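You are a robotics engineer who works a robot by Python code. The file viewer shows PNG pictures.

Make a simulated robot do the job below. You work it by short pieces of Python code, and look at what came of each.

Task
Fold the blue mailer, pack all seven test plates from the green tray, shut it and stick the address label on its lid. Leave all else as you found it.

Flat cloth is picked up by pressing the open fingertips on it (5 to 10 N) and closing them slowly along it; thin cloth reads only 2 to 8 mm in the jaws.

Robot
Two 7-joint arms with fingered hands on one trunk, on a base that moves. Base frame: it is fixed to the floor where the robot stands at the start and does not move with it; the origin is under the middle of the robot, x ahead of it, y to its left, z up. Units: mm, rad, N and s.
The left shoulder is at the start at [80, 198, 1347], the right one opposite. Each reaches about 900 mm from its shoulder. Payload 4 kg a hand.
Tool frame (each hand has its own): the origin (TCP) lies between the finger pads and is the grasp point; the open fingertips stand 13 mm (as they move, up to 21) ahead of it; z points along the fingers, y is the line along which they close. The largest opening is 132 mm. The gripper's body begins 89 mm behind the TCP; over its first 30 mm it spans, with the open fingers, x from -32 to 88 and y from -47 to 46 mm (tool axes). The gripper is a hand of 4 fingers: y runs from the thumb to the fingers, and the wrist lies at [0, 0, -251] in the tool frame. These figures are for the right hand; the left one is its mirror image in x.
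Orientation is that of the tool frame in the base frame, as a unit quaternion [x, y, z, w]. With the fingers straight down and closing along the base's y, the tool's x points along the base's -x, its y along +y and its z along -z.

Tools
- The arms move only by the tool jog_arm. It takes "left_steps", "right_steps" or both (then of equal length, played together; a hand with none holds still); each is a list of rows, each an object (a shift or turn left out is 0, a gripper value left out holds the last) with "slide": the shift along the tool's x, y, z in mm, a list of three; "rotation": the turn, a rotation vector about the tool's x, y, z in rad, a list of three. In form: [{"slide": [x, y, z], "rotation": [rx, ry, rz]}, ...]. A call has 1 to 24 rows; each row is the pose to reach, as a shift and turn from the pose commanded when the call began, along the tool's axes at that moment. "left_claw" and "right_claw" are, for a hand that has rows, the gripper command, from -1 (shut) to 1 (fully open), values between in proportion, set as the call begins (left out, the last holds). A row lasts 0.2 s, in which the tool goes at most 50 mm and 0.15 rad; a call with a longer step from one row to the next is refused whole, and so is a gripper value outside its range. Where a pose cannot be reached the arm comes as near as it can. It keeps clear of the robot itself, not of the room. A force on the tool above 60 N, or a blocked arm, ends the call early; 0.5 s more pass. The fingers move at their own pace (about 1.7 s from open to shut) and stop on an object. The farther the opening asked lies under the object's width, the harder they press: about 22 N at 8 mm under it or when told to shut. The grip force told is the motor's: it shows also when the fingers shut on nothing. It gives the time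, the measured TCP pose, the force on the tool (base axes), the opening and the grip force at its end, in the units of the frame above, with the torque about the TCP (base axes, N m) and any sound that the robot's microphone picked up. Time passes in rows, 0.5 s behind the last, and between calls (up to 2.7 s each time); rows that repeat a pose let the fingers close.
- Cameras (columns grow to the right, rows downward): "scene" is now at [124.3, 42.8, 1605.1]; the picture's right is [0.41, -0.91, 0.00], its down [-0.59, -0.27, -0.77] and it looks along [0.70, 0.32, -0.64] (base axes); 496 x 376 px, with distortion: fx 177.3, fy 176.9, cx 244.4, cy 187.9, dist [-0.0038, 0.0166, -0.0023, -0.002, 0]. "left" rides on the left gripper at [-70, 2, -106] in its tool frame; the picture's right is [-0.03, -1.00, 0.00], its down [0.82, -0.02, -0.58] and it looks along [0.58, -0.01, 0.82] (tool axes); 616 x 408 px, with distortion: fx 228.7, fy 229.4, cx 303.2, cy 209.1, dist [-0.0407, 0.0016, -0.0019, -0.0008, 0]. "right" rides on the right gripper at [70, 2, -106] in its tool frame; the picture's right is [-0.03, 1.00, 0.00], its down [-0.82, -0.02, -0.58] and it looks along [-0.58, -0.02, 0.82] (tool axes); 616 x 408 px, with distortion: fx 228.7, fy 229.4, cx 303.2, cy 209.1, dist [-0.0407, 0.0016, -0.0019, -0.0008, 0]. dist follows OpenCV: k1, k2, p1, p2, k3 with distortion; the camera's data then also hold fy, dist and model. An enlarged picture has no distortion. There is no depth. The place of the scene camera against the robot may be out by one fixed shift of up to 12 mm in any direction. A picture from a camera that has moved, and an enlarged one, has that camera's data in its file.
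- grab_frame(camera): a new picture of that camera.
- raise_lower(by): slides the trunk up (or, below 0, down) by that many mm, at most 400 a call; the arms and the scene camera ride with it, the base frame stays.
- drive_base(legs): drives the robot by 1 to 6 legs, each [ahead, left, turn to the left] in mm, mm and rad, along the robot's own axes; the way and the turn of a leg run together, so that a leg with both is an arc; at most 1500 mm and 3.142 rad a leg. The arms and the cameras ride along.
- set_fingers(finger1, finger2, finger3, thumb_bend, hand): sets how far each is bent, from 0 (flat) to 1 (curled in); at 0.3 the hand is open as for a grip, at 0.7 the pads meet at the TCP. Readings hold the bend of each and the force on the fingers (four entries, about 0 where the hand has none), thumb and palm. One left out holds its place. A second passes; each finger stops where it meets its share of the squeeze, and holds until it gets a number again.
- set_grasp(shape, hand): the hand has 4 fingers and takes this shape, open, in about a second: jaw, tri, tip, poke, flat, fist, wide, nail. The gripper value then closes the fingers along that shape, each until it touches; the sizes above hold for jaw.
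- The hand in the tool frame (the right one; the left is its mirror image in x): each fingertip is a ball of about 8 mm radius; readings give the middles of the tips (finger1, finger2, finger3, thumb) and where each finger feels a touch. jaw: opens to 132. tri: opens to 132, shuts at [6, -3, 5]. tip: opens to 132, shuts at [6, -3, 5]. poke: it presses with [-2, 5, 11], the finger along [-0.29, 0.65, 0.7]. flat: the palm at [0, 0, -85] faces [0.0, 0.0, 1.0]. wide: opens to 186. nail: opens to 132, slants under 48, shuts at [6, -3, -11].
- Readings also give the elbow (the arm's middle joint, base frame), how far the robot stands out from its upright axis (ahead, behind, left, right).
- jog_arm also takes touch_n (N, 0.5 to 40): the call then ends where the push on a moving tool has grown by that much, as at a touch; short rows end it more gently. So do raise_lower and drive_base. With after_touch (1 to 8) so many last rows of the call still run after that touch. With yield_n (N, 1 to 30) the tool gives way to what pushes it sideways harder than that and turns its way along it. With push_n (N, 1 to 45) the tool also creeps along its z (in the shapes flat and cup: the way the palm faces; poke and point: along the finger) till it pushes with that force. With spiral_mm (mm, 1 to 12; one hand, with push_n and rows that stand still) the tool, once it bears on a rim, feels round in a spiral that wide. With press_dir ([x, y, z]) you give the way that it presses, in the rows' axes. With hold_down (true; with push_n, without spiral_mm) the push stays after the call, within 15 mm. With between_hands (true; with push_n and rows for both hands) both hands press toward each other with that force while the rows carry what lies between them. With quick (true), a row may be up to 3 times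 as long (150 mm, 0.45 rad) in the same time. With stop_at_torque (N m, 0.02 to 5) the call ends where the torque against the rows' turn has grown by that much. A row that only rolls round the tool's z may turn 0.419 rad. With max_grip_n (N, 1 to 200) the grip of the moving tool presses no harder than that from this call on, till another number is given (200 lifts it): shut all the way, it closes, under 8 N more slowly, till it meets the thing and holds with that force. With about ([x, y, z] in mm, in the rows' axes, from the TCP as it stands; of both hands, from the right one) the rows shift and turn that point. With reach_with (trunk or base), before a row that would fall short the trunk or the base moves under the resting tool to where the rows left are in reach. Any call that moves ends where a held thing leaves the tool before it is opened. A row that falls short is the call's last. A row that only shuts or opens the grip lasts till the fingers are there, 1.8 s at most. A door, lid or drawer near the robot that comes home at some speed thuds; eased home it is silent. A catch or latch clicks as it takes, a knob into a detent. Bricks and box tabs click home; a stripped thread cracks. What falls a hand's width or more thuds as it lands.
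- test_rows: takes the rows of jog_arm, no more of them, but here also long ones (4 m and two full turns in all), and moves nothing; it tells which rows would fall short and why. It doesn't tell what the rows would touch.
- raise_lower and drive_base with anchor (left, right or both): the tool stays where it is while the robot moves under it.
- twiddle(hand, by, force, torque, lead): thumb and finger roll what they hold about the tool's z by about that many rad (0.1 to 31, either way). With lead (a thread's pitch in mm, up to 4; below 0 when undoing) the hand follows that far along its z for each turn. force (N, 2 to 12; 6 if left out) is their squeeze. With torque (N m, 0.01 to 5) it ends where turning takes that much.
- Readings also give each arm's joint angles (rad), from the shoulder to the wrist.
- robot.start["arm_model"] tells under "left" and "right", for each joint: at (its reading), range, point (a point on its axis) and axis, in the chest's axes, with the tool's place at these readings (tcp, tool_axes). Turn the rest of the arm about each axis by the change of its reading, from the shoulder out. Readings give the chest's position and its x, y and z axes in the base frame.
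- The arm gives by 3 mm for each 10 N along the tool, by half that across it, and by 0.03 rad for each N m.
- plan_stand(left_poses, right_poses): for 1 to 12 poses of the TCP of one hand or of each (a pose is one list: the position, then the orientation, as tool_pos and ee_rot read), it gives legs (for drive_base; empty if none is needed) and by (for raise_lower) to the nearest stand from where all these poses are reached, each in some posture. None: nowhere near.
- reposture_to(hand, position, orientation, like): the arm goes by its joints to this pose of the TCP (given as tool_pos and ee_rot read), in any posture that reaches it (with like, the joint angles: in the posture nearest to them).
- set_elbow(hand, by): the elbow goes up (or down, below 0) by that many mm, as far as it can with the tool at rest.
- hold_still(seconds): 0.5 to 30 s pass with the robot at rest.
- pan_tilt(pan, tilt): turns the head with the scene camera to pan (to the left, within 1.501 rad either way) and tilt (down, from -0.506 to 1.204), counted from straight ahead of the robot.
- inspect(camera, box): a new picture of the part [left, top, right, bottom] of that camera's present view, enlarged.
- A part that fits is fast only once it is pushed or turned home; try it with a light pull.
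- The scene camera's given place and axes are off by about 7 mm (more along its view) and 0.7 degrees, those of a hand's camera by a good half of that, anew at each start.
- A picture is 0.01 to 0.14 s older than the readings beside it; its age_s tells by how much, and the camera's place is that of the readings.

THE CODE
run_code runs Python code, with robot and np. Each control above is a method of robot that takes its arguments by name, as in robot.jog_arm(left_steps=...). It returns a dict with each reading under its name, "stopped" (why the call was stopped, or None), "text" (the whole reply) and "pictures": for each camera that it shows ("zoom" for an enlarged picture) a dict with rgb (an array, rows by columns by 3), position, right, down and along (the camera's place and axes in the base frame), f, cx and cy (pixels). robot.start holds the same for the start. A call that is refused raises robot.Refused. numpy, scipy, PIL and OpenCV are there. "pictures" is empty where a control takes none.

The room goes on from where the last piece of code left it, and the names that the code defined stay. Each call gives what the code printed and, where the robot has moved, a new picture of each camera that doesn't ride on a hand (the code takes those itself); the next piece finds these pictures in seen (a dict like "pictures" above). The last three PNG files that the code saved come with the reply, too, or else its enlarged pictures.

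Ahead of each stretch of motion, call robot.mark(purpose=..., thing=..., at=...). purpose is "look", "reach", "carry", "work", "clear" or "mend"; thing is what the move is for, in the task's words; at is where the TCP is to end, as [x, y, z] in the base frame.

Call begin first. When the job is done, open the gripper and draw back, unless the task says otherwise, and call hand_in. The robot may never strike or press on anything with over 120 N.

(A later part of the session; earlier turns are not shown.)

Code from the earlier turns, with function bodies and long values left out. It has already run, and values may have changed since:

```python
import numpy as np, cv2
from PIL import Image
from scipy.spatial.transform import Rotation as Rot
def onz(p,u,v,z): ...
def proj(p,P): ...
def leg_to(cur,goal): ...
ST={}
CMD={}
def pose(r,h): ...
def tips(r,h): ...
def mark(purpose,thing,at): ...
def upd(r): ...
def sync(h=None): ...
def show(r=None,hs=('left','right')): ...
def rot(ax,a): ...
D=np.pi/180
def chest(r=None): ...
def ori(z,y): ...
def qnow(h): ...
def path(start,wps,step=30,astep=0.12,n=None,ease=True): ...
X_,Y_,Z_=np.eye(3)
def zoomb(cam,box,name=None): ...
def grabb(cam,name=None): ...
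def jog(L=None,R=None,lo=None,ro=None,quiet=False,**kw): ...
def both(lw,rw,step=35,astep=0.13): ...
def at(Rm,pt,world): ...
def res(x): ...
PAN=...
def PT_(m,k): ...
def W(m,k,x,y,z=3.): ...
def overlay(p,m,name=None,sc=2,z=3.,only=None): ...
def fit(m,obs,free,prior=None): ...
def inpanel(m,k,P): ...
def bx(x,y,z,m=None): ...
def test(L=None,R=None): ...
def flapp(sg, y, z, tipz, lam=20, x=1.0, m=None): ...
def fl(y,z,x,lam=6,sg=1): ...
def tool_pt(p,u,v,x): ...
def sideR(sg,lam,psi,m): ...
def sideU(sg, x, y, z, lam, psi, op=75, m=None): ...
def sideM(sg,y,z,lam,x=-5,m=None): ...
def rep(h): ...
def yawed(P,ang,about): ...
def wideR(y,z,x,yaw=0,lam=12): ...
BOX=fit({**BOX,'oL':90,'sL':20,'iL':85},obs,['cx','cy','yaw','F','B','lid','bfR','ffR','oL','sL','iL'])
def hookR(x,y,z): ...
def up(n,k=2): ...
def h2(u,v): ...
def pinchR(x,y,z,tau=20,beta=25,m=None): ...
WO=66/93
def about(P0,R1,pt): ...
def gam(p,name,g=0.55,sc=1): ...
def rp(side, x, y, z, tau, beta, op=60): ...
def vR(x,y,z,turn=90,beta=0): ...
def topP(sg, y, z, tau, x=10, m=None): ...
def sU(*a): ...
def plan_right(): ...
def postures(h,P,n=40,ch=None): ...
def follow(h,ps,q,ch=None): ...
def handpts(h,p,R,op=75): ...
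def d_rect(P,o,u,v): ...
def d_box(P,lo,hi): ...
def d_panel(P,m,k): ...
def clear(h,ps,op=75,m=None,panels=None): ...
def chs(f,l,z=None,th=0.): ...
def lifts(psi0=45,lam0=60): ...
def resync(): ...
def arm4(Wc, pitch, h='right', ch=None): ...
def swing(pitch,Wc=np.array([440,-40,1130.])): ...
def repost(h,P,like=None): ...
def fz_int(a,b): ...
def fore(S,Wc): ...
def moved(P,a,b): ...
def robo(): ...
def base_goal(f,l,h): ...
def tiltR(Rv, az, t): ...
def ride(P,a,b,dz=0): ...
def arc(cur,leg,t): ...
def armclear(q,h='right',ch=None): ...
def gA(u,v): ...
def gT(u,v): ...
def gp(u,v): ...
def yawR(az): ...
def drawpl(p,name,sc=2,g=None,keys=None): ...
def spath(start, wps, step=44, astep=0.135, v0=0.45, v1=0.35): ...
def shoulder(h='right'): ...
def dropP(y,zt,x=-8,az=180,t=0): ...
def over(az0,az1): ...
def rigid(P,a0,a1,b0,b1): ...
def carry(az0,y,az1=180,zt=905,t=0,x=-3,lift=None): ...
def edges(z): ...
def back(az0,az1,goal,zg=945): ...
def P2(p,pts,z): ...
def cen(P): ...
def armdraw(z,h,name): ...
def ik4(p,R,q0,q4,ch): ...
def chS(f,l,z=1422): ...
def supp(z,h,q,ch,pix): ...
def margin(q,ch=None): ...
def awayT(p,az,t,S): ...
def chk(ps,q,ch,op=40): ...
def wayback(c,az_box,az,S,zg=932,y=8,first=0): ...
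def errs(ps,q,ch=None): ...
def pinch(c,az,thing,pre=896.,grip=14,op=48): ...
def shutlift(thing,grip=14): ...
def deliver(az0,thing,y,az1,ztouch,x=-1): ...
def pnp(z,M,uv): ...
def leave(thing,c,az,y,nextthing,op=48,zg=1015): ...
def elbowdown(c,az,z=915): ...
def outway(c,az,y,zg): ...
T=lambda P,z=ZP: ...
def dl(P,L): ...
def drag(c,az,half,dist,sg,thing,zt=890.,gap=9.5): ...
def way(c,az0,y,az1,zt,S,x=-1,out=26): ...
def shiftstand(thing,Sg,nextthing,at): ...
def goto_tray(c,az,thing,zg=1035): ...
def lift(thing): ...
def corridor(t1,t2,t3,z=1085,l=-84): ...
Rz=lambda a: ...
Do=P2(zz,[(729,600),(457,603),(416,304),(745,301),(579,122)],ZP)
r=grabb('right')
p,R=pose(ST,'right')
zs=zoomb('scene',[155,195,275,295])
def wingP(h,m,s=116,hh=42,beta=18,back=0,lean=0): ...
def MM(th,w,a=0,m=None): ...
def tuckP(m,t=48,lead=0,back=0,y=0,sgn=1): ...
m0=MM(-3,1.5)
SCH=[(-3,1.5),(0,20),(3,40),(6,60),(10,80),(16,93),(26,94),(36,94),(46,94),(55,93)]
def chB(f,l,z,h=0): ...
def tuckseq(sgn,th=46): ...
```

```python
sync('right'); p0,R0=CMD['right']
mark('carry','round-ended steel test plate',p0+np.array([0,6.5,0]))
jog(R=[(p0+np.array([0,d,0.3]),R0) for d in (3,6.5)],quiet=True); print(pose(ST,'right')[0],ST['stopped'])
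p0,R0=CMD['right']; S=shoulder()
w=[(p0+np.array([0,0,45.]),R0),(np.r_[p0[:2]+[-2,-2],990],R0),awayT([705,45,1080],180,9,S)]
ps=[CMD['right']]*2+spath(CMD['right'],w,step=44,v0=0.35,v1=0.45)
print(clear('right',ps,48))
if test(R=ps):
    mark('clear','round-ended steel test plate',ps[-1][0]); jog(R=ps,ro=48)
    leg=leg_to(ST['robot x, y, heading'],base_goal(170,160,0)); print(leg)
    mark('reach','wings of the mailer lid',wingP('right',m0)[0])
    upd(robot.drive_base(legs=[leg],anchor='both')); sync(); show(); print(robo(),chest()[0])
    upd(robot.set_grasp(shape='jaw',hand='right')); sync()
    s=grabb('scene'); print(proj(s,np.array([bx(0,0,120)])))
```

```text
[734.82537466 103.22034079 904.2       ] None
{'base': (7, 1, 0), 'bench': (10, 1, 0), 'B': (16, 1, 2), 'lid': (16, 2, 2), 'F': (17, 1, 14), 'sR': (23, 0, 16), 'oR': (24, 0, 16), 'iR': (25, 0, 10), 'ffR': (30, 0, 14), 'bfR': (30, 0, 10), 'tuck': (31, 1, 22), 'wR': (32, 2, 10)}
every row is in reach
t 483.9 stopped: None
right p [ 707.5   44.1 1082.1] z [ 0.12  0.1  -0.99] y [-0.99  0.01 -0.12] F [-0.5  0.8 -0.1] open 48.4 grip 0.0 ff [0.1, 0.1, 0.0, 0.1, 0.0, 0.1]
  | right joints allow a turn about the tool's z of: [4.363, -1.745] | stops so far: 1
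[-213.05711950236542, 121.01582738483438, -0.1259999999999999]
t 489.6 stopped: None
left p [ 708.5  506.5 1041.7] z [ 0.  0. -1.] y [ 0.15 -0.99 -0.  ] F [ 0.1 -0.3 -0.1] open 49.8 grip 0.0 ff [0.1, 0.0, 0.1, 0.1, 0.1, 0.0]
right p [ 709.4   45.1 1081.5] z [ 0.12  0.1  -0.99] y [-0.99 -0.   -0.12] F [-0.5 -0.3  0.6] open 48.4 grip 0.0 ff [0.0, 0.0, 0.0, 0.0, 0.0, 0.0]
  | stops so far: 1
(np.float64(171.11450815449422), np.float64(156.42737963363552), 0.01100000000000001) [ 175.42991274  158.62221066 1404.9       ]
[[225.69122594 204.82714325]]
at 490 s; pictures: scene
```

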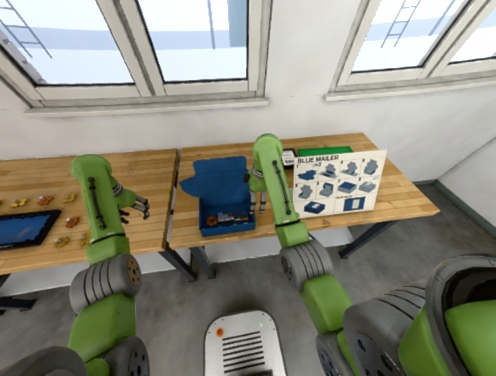

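```python
zs=zoomb('scene',[168,145,292,245]); gam(zs,'a.png',0.7,2); overlay(zs,BOX,'b.png',only=['F','B','sR','sL','lid','tuck','wL','wR'])
lp=grabb('left'); overlay(lp,BOX,'c.png',only=['F','B','sR','sL','lid','tuck','wL','wR'])
```

```text
at 491 s; pictures: a.png, b.png, c.png
```

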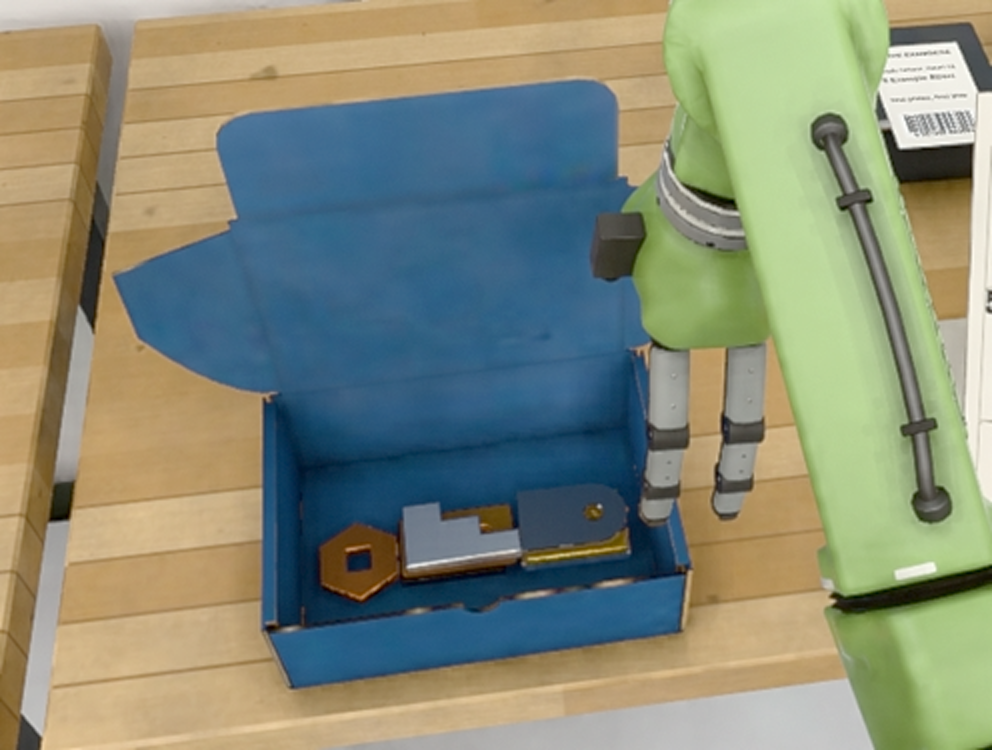

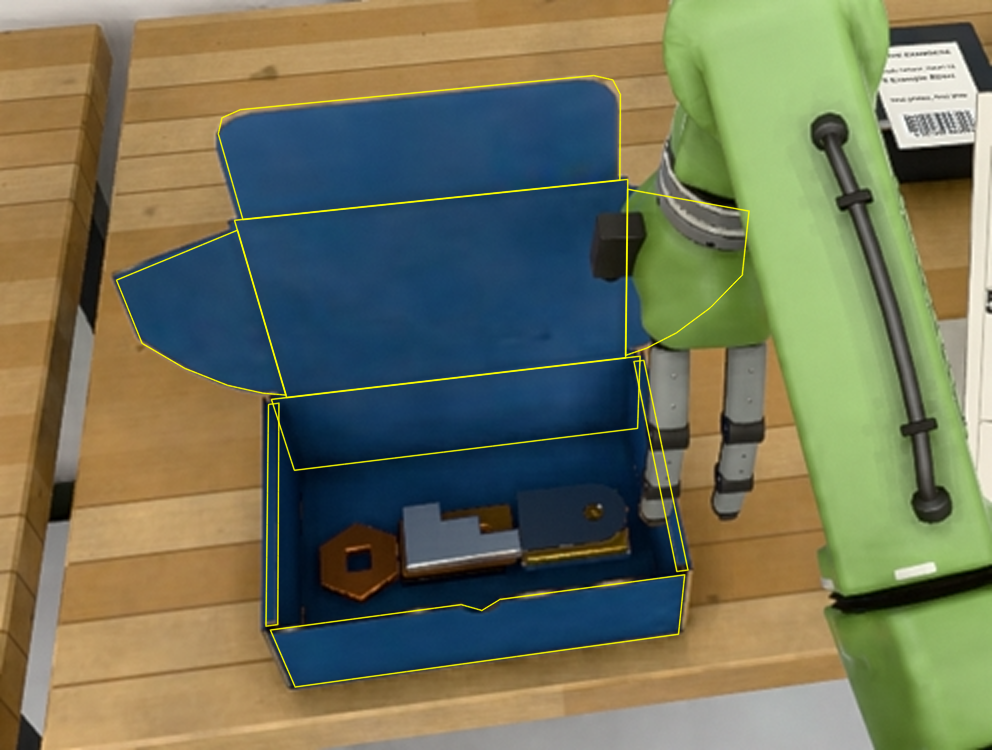

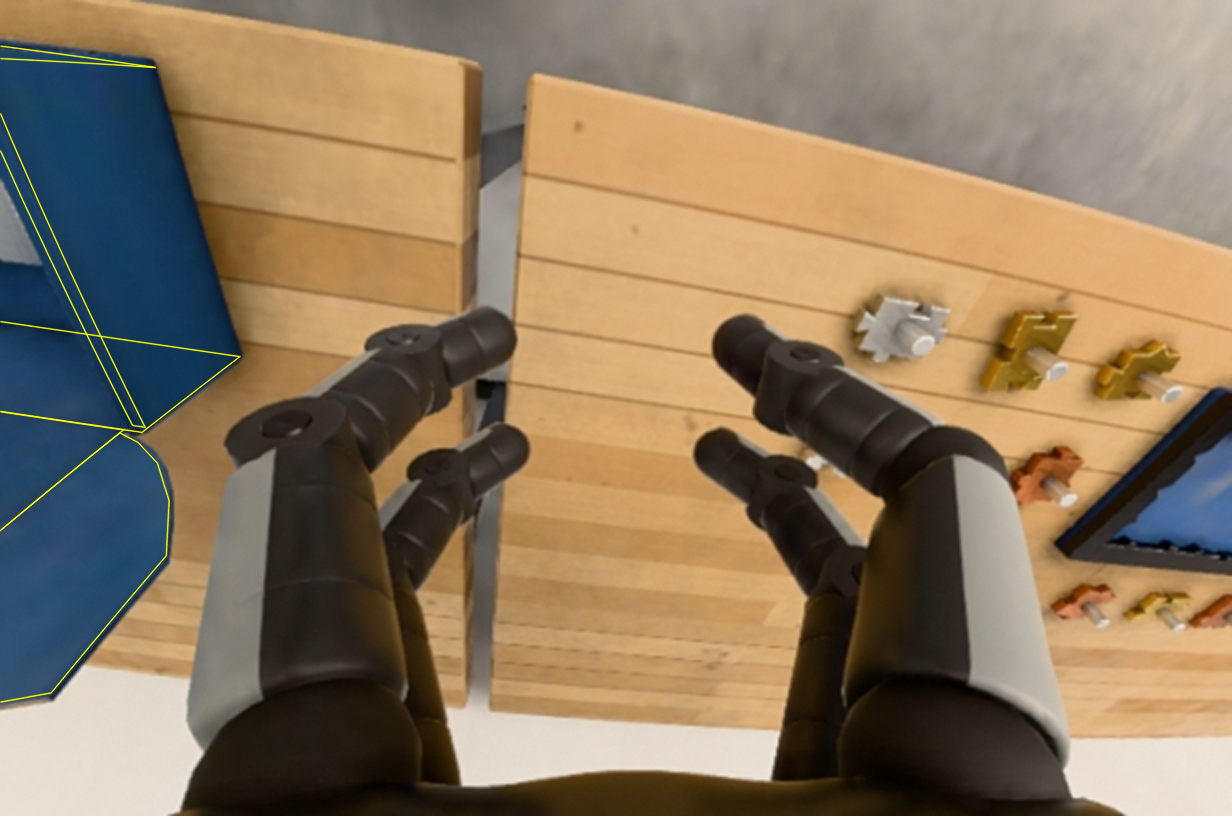

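```python
m0=MM(-3,1.5)
gR=wingP('right',m0,back=42,lean=3); gL=wingP('left',m0,back=42,lean=3)
from scipy.spatial.transform import Slerp
def mid(a,b,k,p): return (np.array(p,float),Slerp([0,1],Rot.from_matrix([a[1],b[1]]))(k).as_matrix())
pr=spath(CMD['right'],[mid(CMD['right'],gR,0.55,[752,15,1128]),gR],step=24,v0=0.5,v1=0.4)
pl=spath(CMD['left'],[mid(CMD['left'],gL,0.65,[765,385,1122]),gL],step=40,astep=0.135,v0=0.5,v1=0.4)
print(len(pr),len(pl),clear('right',pr[:3],100),clear('right',pr[3:],50),clear('left',pl,45))
for h,ps in (('left',pl),('right',pr)):
    e,Q=follow(h,ps,qnow(h)); print(h,round(e,1),Q[-1].round(2))
pr=spath(CMD['right'],[mid(CMD['right'],gR,0.55,[752,15,1128]),gR],step=13,v0=0.5,v1=0.4); print(len(pr))
if test(L=pl,R=pr):
    jog(L=pl,R=pr,lo=32*WO,ro=32)
    lp=grabb('left'); rp=grabb('right'); overlay(lp,BOX,'a.png',only=['B','lid','tuck','wL','sL']); overlay(rp,BOX,'b.png',only=['B','lid','tuck','wR','sR'])
```

```text
8 15 {'tuck': (22, 2, 1), 'lid': (23, 2, 0), 'wR': (24, 2, 0)} {'wR': (20, 2, 0), 'lid': (25, 1, 0), 'tuck': (27, 1, 0), 'card': (59, 4, 16)} {'wL': (28, 12, 8), 'lid': (39, 14, 8), 'tuck': (43, 14, 8)}
left 0.2 [ 0.07  0.67  0.65  0.69  1.46 -2.66 -1.92]
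right 0.0 [ 0.08  0.6   0.87  0.46  1.32 -2.5  -2.07]
13
every row is in reach
t 494.7 stopped: None
left p [ 818.7  325.6 1121.5] z [ 0.01 -0.31 -0.95] y [-1.   -0.04  0.01] F [0.4 0.2 0.1] open 32.6 grip 0.1 ff [0.0, 0.0, 0.1, 0.0, 0.0, 0.0]
right p [ 819.4   -5.5 1122.4] z [ 0.01  0.31 -0.95] y [-1.    0.04  0.  ] F [ 0.7 -0.2  0.1] open 32.7 grip 0.1 ff [0.0, 0.0, 0.0, 0.0, 0.0, 0.0]
  | left joints allow a turn about the tool's z of: [1.222, -5.236] | right joints allow a turn about the tool's z of: [5.236, -1.222] | stops so far: 1
at 495 s; pictures: scene, a.png, b.png
```

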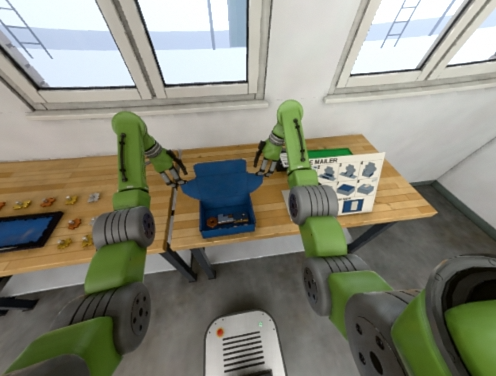

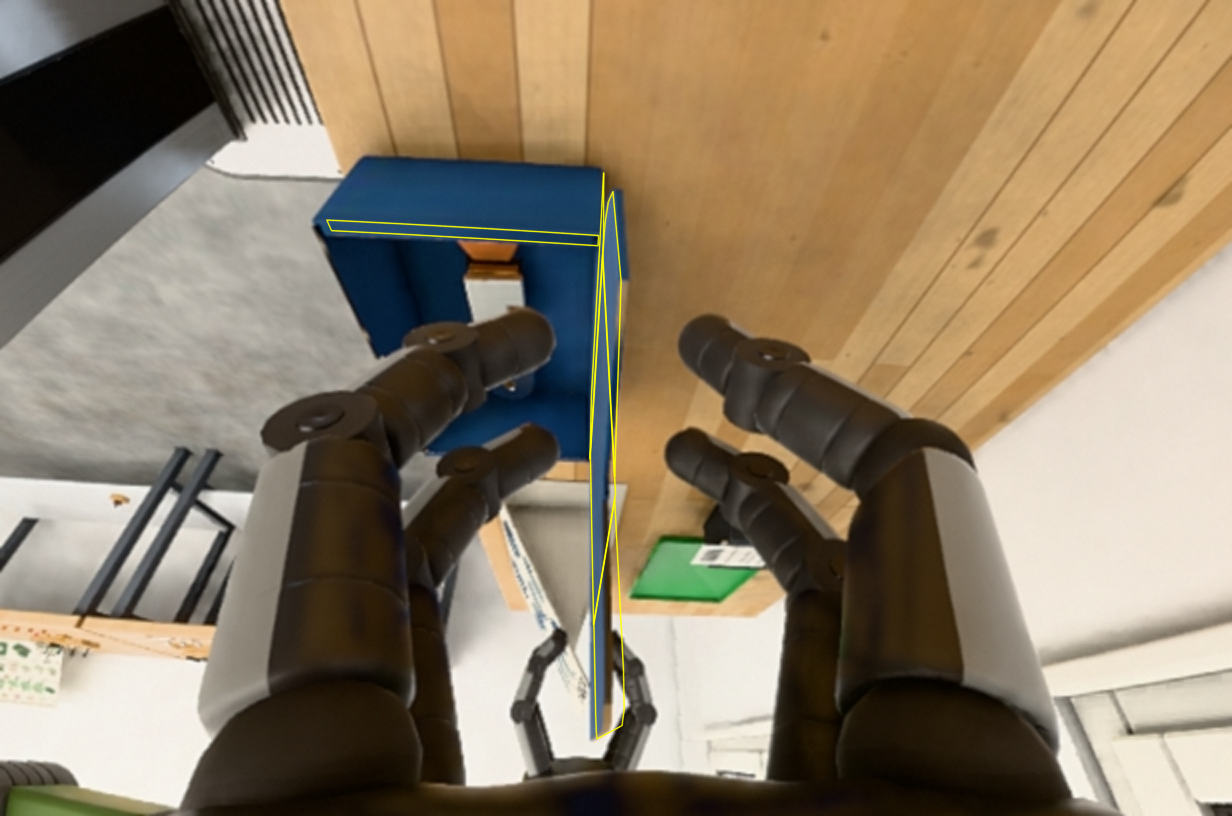

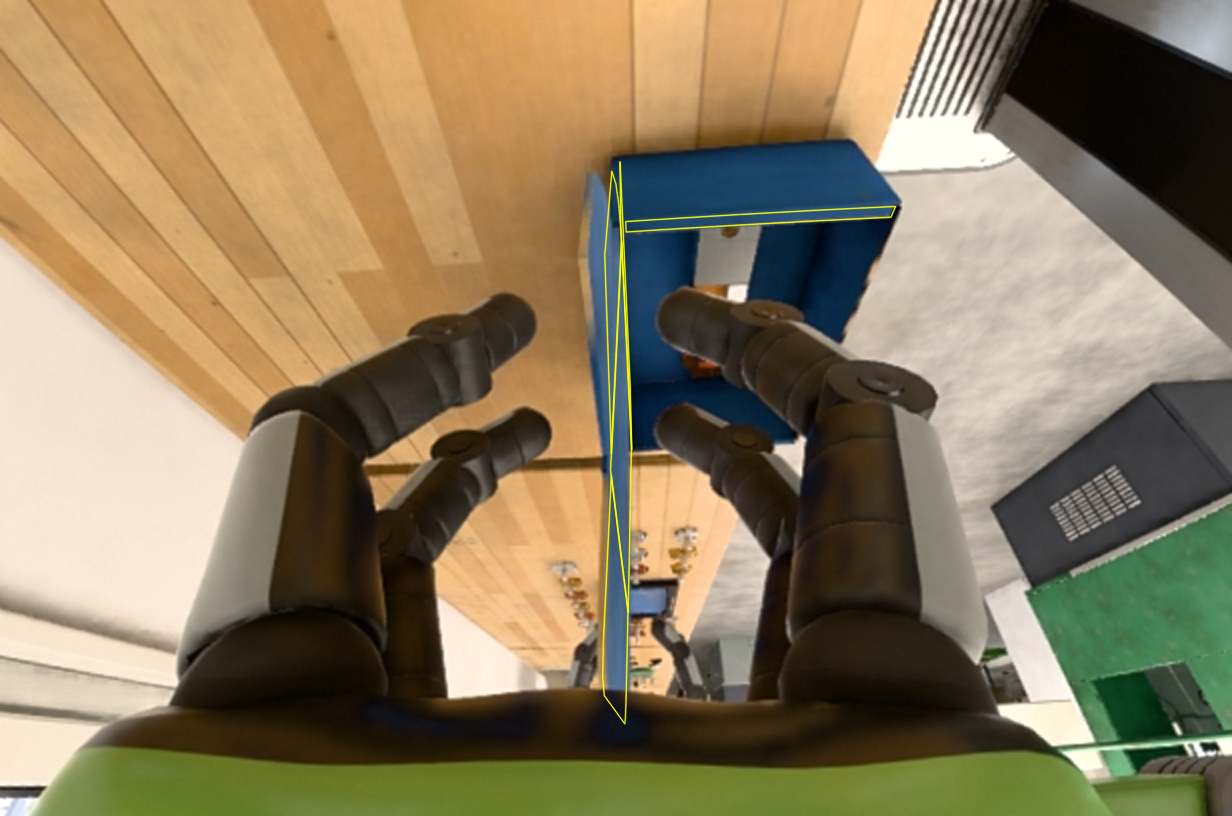

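```python
m0={**MM(-3,0),'wL':0.5,'wR':-2.0}
gL=wingP('left',m0,lean=3); gR=wingP('right',m0,lean=3)
pl,pr=both([gL],[gR],step=14)
mark('reach','wings of the mailer lid',gR[0])
jog(L=pl,R=pr,touch_n=3) if False else jog(L=pl,R=pr)
if not ST['stopped']:
    jog(L=[gL]*4,R=[gR]*4,lo=0,ro=0,max_grip_n=9)
    for h,k in (('left','wL'),('right','wR')): print(h,[inpanel(m0,k,t).tolist() for t in tips(ST,h)])
    zs=zoomb('scene',[150,130,310,255]); overlay(zs,m0,'a.png',only=['F','B','sR','sL','lid','tuck','wL','wR'])
```

```text
t 496.0 stopped: None
left p [ 818.4  313.1 1083.7] z [ 0.01 -0.31 -0.95] y [-1.   -0.02 -0.  ] F [-0.2  1.   0.6] open 32.6 grip 0.0 ff [0.1, 0.0, 0.0, 0.1, 0.0, 0.0]
right p [ 821.2    7.2 1082.4] z [-0.01  0.31 -0.95] y [-1.   -0.02  0.  ] F [-0.   0.1  0.5] open 32.7 grip 0.0 ff [0.0, 0.0, 0.1, 0.1, 0.1, 0.0]
  | left joints allow a turn about the tool's z of: [1.047, -5.411] | right joints allow a turn about the tool's z of: [5.411, -0.873] | stops so far: 1
t 498.2 stopped: None
left p [ 817.8  312.4 1082.7] z [ 0.01 -0.31 -0.95] y [-1.   -0.02 -0.  ] F [-1.2  0.5  0.1] open 0.0 grip 9.5 ff [7.7, 7.9, 6.8, 0.1, 8.5, 0.0]
right p [ 821.1    7.2 1082.2] z [-0.01  0.31 -0.95] y [-1.   -0.02  0.  ] F [ 0.4  0.9 -0.2] open 0.0 grip 8.8 ff [7.2, 8.9, 9.0, 0.0, 7.5, 0.1]
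  | left_mean force: [-0.08, 0.0, 0.23] | left_touch: [[-18.3, 2.2, 5.2], [17.5, 1.8, 4.6], [18.6, -1.6, 4.2], [-18.0, -1.3, 5.3]] | right_mean force: [-0.08, 0.01, 0.3] | right_touch: [[17.5, 1.1, 5.0], [-17.8, 1.4, 6.2], [-18.4, -1.9, 4.8], [18.4, -1.6, 4.5]] | left joints allow a turn about the tool's z of: [1.047, -5.411] | right joints allow a turn about the tool's z of: [5.411, -0.873] | stops so far: 1
left [[270.5, 168.0, 12.0], [281.9, 133.7, 10.9], [282.8, 135.1, -3.2], [270.9, 168.3, -3.6]]
right [[269.9, -169.2, 10.0], [280.9, -134.7, 8.4], [281.9, -134.2, -4.0], [269.6, -170.0, -5.1]]
at 498 s; pictures: scene, a.png
```

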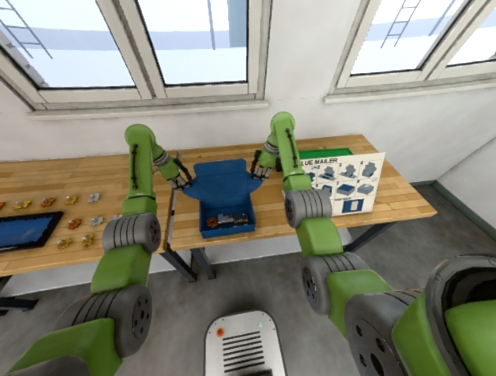

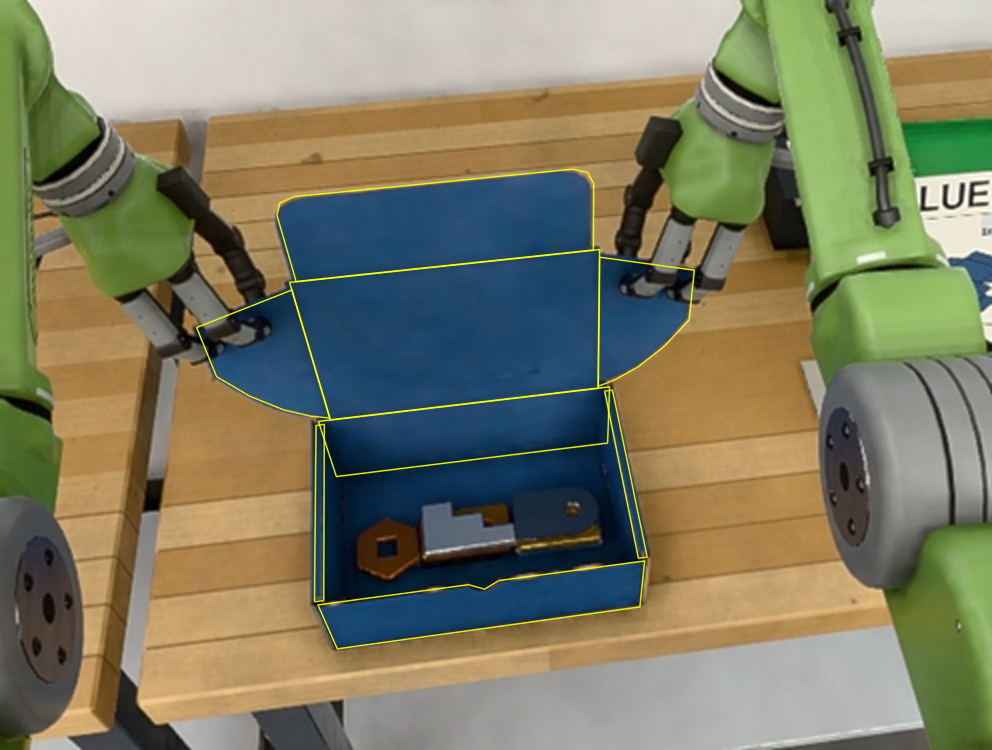

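```python
def ease(n,a=0.5,b=0.4):
    w=np.ones(n); w[0]=a; w[1]=(1+a)/2; w[-1]=b; w[-2]=(1+b)/2; return np.cumsum(w)/w.sum()
def mk(k): 
    th=np.interp(k,[0,0.45,0.85,1],[-3,0,6,11]); return {**MM(th,0),'wL':0.5+k*92.5,'wR':-2+k*95}
ks=ease(17); pl=[wingP('left',mk(k),lean=3) for k in ks]; pr=[wingP('right',mk(k),lean=3) for k in ks]
if test(L=pl,R=pr):
    mark('work','wings of the mailer lid',pr[-1][0])
    jog(L=pl,R=pr); m1=mk(1)
    print(ST['left_moment'],ST['right_moment'])
    zs=zoomb('scene',[160,135,300,250]); overlay(zs,m1,'a.png',only=['F','B','sR','sL','lid','tuck','wL','wR'])
    lp=grabb('left'); rp=grabb('right'); overlay(lp,m1,'b.png',only=['B','lid','wL','sL']); overlay(rp,m1,'c.png',only=['B','lid','wR','sR'])
```

```text
every row is in reach
t 502.1 stopped: None
left p [ 746.5  265.8 1073.1] z [ 0.48  0.07 -0.87] y [ 0.08 -1.   -0.04] F [-3.3  1.6  4.7] open 0.0 grip 9.2 ff [8.6, 7.9, 8.0, 0.1, 10.4, 0.0]
right p [ 748.    53.1 1072.6] z [ 0.49 -0.07 -0.87] y [ 0.08  1.   -0.03] F [ 1.4 -2.7 -0.4] open 0.0 grip 8.9 ff [6.7, 8.3, 8.6, 0.0, 8.5, 0.2]
  | left_touch: [[-18.2, 1.2, 5.0], [18.2, 1.3, 4.8], [17.7, -1.4, 4.7], [-17.5, -2.3, 4.7]] | right_touch: [[19.1, 0.8, 4.2], [-18.3, 0.4, 5.8], [-19.9, -2.1, 4.5], [17.8, -1.8, 4.3]] | left joints allow a turn about the tool's z of: [2.443, -3.665] | right joints allow a turn about the tool's z of: [3.665, -2.443] | stops so far: 1
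[-0.02, 0.04, -0.02] [-0.02, -0.01, -0.01]
at 502 s; pictures: scene, a.png, b.png, c.png
```

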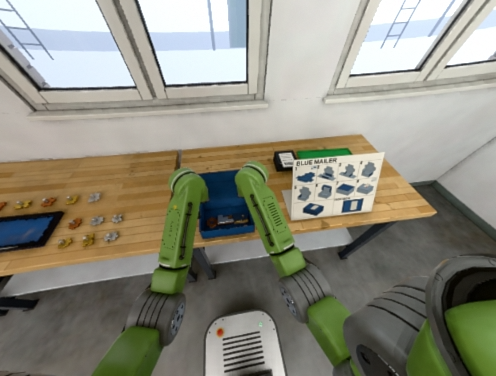

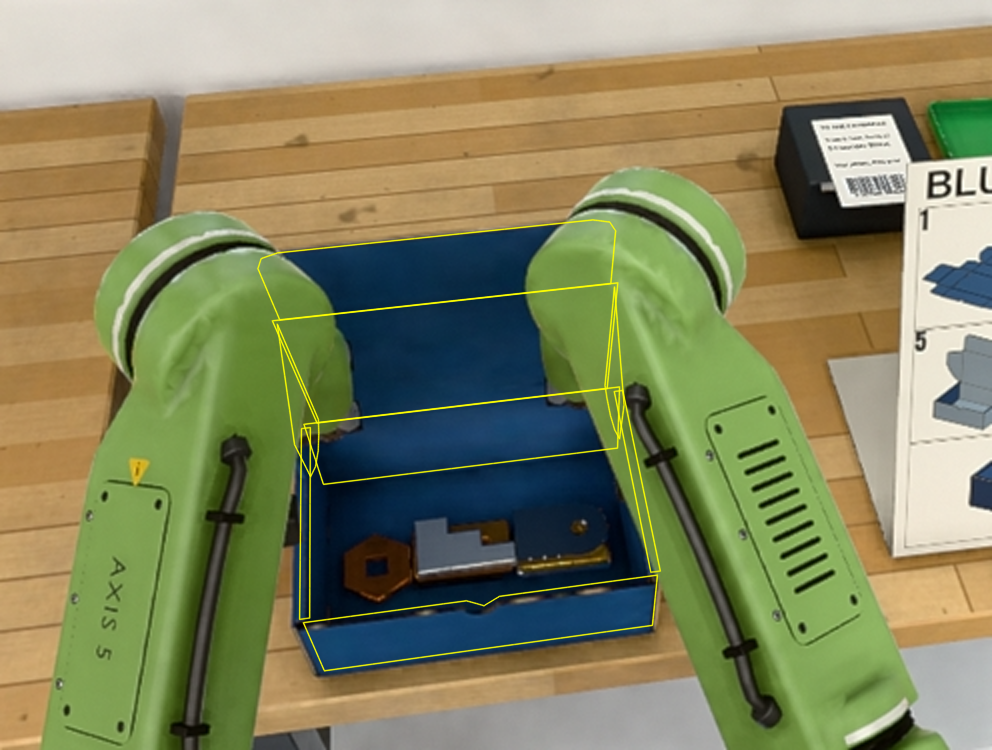

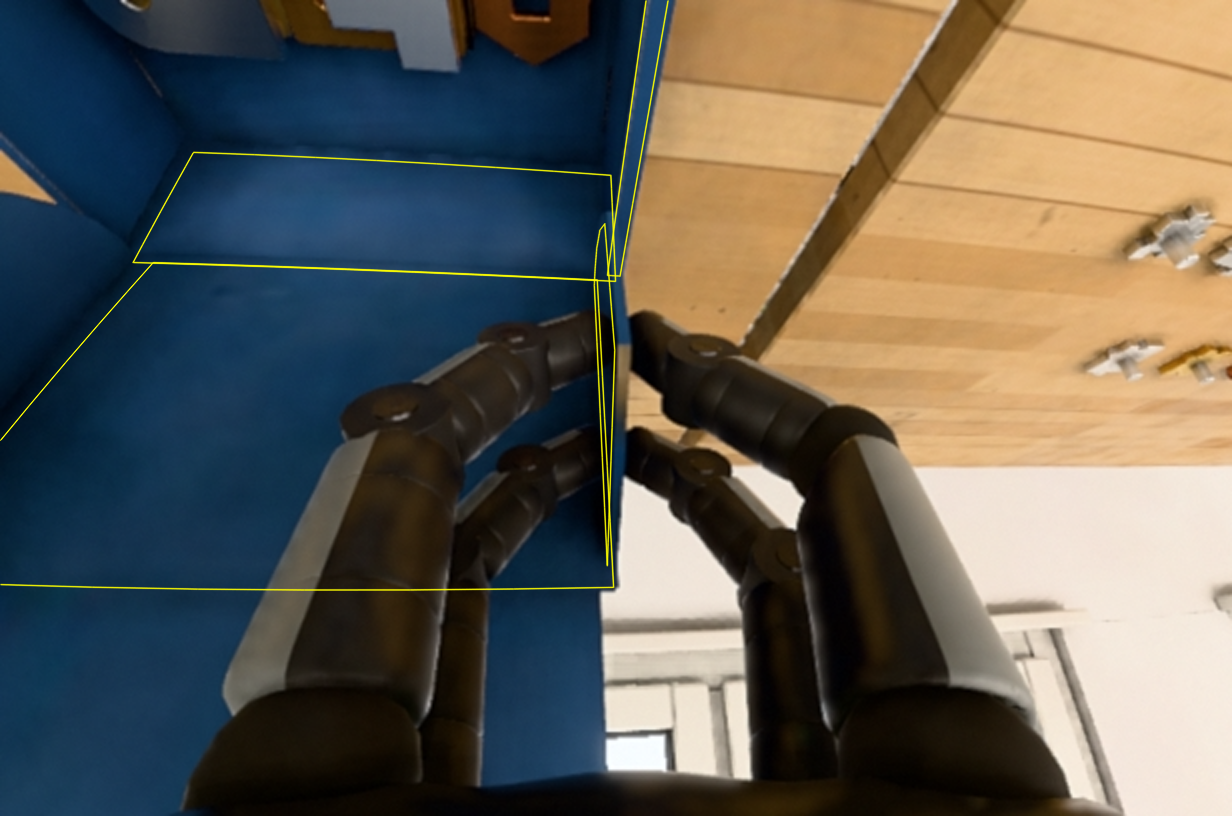

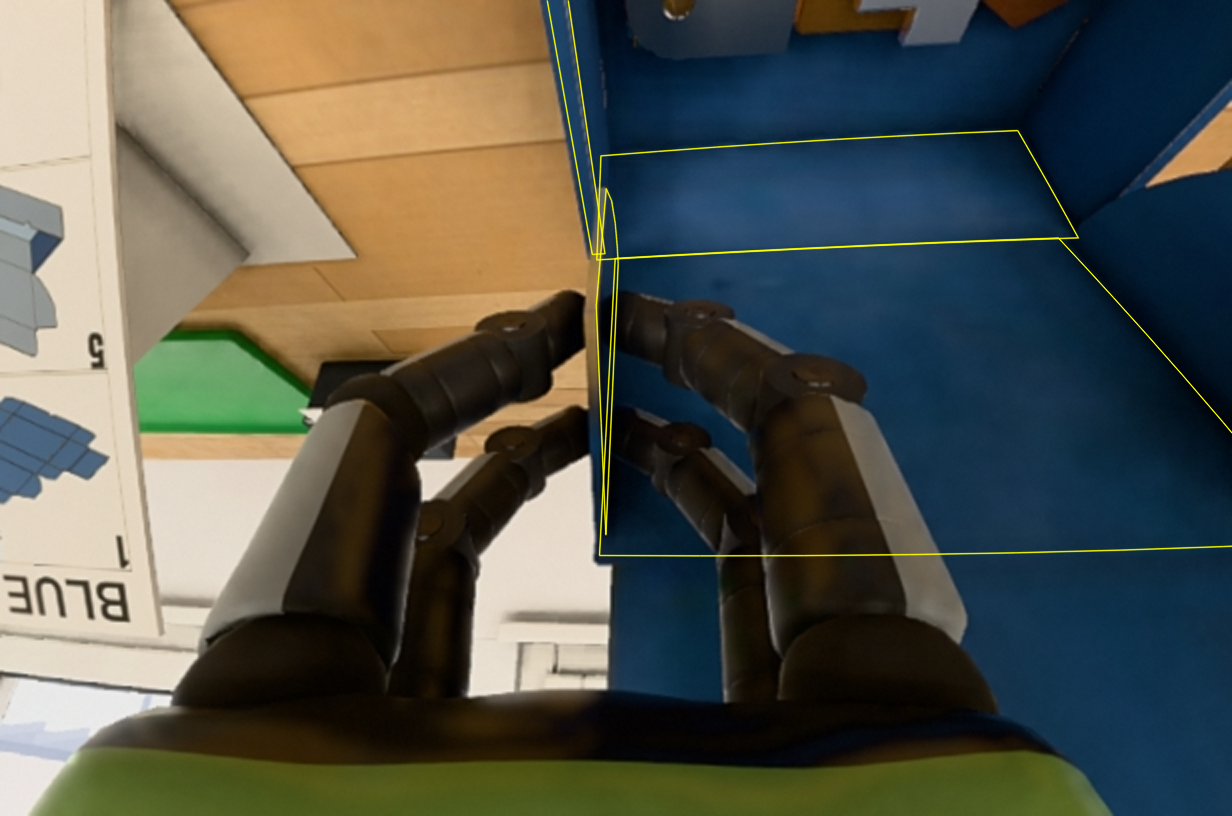

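```python
zl=zoomb('left',[265,40,355,200]); zr=zoomb('right',[255,30,345,190])
a=np.clip((zl['rgb']/255.)**0.6*255,0,255).astype(np.uint8); b=np.clip((zr['rgb']/255.)**0.6*255,0,255).astype(np.uint8)
a2=overlay(zl,m1,None,z=0.,only=['wL','iL']); b2=overlay(zr,m1,None,z=0.,only=['wR','iR'])
c=lambda im: im[:,im.shape[1]//2-im.shape[1]//5:im.shape[1]//2+im.shape[1]//5]
up2=lambda im: cv2.resize(im,None,fx=2,fy=2,interpolation=cv2.INTER_CUBIC)
Image.fromarray(np.hstack([c(up2(a)),c(a2)])).save('a.png'); Image.fromarray(np.hstack([c(up2(b)),c(b2)])).save('b.png')
```

```text
at 502 s; pictures: a.png, b.png
```

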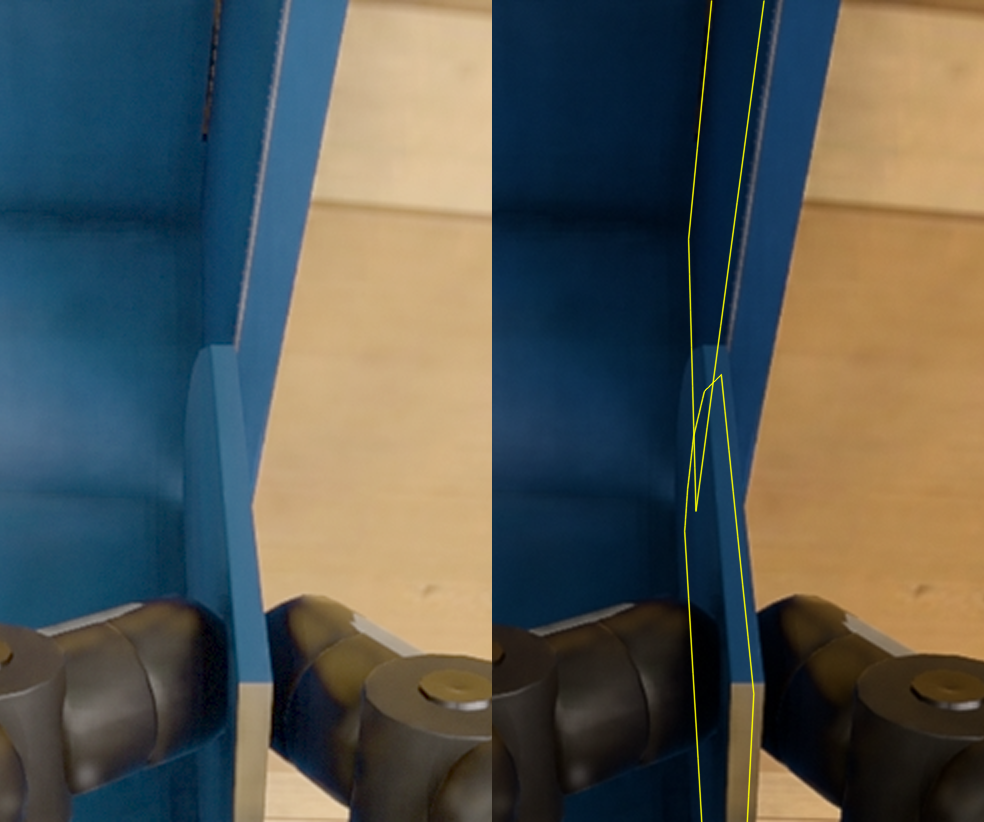

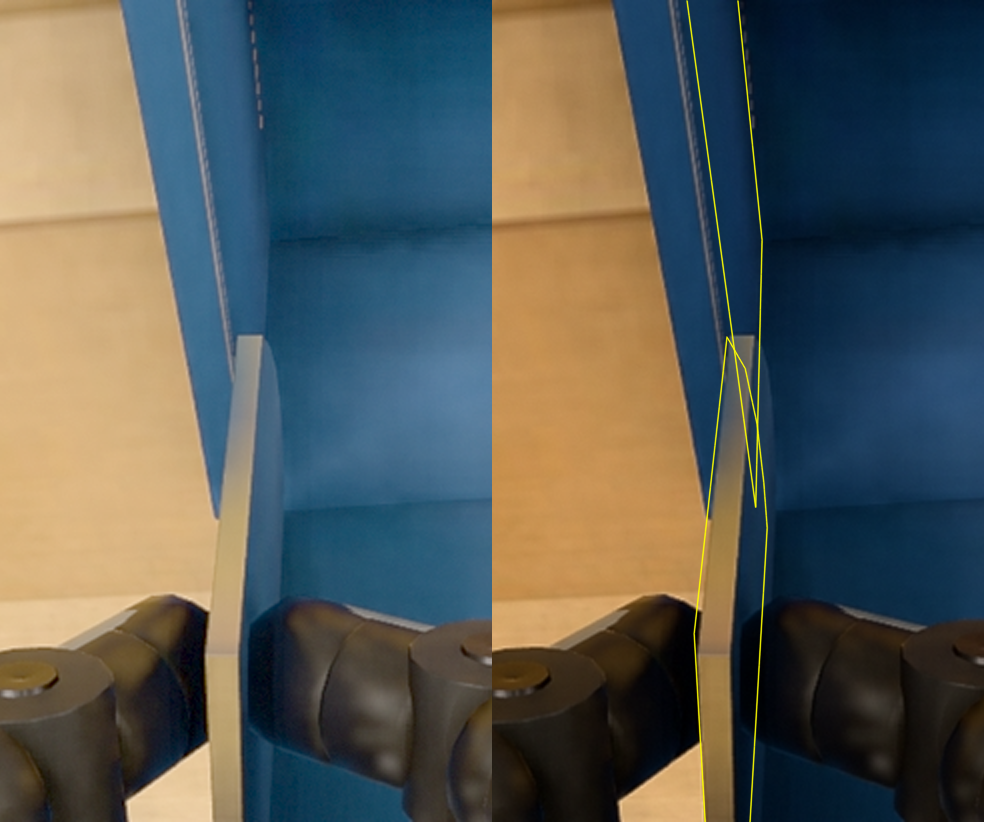

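```python
ks=ease(12); mm=[MM(11+k*43,93-k*0.5) for k in ks]
pl=[wingP('left',m,lean=3) for m in mm]; pr=[wingP('right',m,lean=3) for m in mm]
if test(L=pl,R=pr):
    mark('work','mailer lid',pr[-1][0])
    jog(L=pl,R=pr); m1=mm[-1]
    zs=zoomb('scene',[160,150,300,260]); overlay(zs,m1,'a.png',only=['F','B','sR','sL','lid','tuck','wL','wR'])
    lp=grabb('left'); rp=grabb('right'); overlay(lp,m1,'b.png',only=['F','lid','wL','sL']); overlay(rp,m1,'c.png',only=['F','lid','wR','sR'])
```

```text
every row is in reach
t 504.8 stopped: None
left p [687.3 265.4 998.9] z [ 0.95  0.06 -0.31] y [ 0.07 -1.    0.02] F [-0.7  0.9  1.2] open 0.0 grip 9.2 ff [8.8, 7.4, 7.5, 0.0, 10.2, 0.0]
right p [ 688.2   54.7 1001.1] z [ 0.95 -0.06 -0.31] y [0.07 1.   0.02] F [-0.4 -3.3  3. ] open 0.0 grip 8.8 ff [7.4, 7.8, 10.1, 0.0, 8.3, 0.0]
  | left_touch: [[-19.0, 1.0, 5.2], [17.7, 1.0, 4.8], [19.2, -1.1, 6.2], [-18.1, -1.5, 4.6]] | right_touch: [[19.1, 1.6, 4.5], [-17.6, 0.6, 4.6], [-18.9, -3.1, 5.7], [17.4, -0.4, 5.3]] | left joints allow a turn about the tool's z of: [3.316, -3.316] | right joints allow a turn about the tool's z of: [3.316, -3.316] | stops so far: 1
at 505 s; pictures: scene, a.png, b.png, c.png
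```

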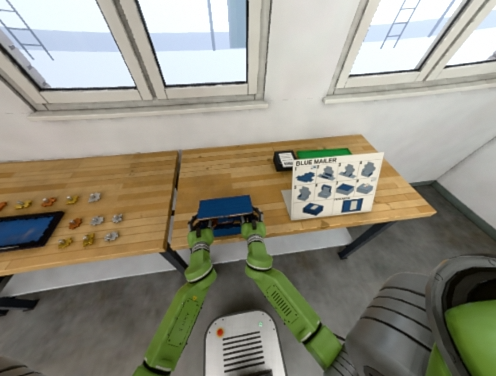

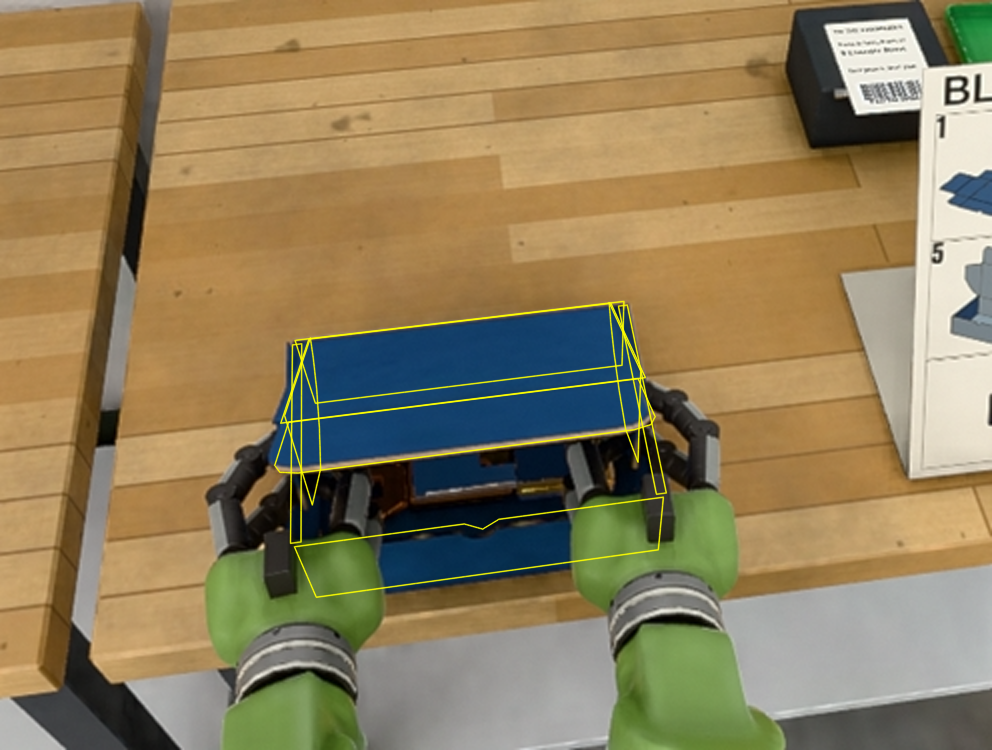

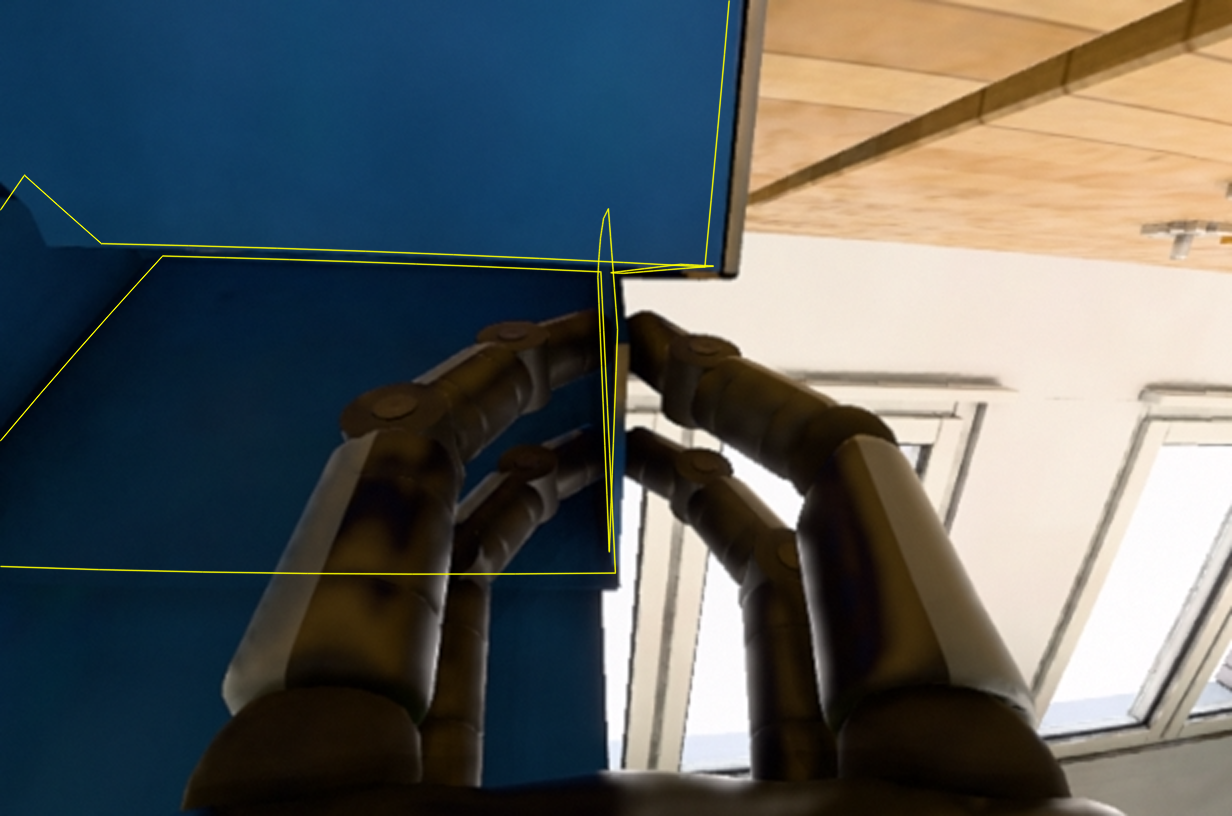

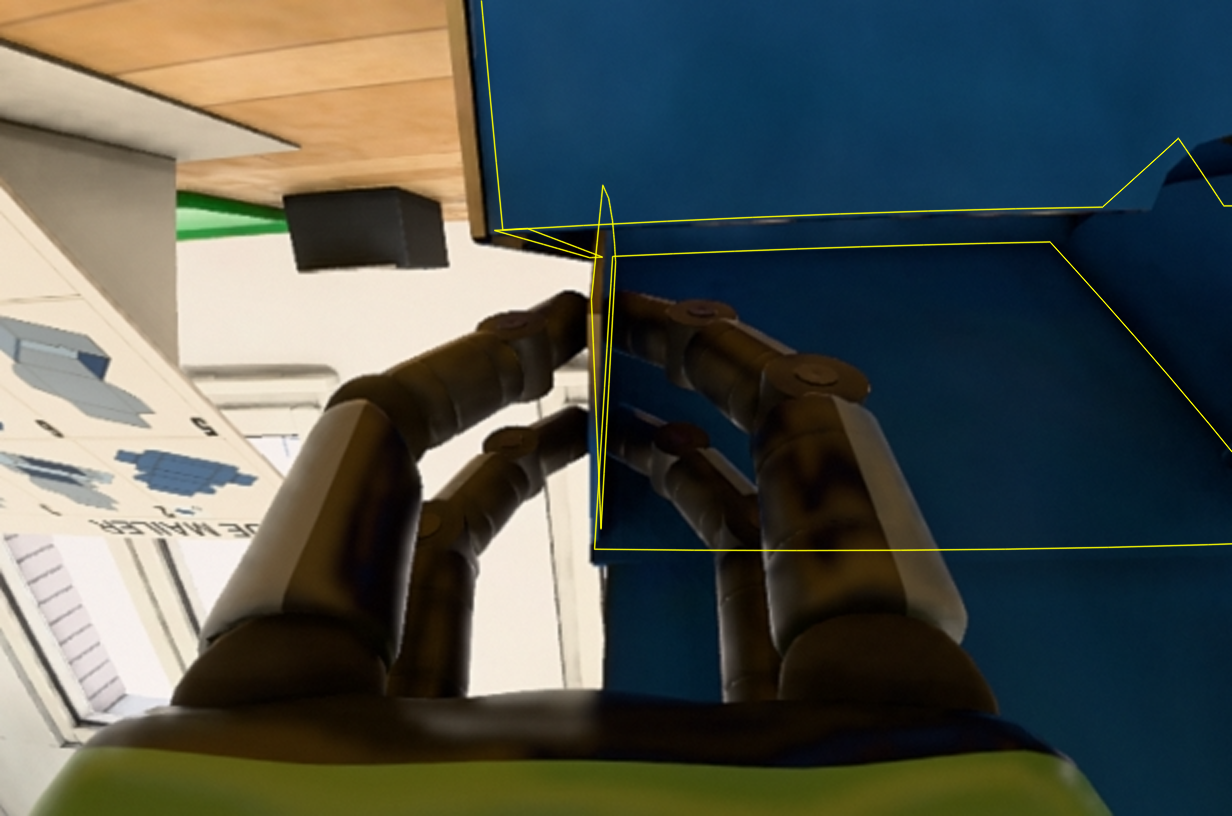

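```python
m2=fit(m1,[(lp,'lid',(315.5,110,3),h2(618,589)),(rp,'lid',(315.5,-110,3),h2(596,563)),(lp,'oL',(-79.5,203,0),h2(737,276)),(rp,'oR',(-79.5,-203,0),h2(476,241)),(lp,'F',(-159.8,11,0),h2(47,245)),(rp,'F',(-159.8,-11,0),h2(1153,210))],['cx','cy','yaw','lid'],{'cx':10,'cy':10,'yaw':5,'lid':5})
BOX.update(cx=m2['cx'],cy=m2['cy'],yaw=m2['yaw'])
gT=tuckP(m2,back=48); p0,R0=CMD['right']
a1=(p0-55*R0[:,2],R0); a2=mid(a1,gT,0.45,W(m2,'lid',160.5+243,-72,52))
pr=[CMD['right']]+spath(CMD['right'],[a1,a2,gT],step=36,astep=0.135,v0=0.4,v1=0.4)
print(len(pr),clear('right',pr,26,m2,[k for k in PAN if k!='wR']),clear('right',pr[5:],26,m2,['wR']))
PL,rl=handpts('left',*CMD['left'],3)
def h2h(ps,op,PL=PL,rl=rl): 
    return [round((np.linalg.norm(handpts('right',p,R,op)[0][:,None]-PL[None],axis=2)-handpts('right',p,R,op)[1][:,None]-rl[None]).min()) for p,R in ps]
print(h2h(pr+[tuckP(m2)],30)); e,Q=follow('right',pr,qnow('right')); print(e,Q[-1].round(2),Q[:,5].max())
test(R=pr+[tuckP(m2)])
```

```text
{'cx': 728.2, 'cy': 160.8, 'yaw': 0.5, 'lid': 53.1} res [2, 1, -3, 0, 0, 3, -1, 2, 1, -3, 0, -5]
17 {'sR': (8, 0, 8), 'oR': (9, 0, 8), 'iR': (12, 0, 8), 'lid': (15, 0, 4), 'tuck': (15, 9, 0), 'ffR': (15, 0, 8), 'F': (21, 1, 13), 'bfR': (51, 0, 8)} {'wR': (67, 0, 0)}
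[63, 62, 64, 72, 80, 84, 78, 73, 69, 65, 60, 55, 51, 48, 46, 46, 45, 31]
0.06317346113407071 [-0.89 -0.93  1.32  1.62 -0.18 -1.65 -1.85] -0.7345441290760137
every row is in reach
at 505 s; pictures: scene
```

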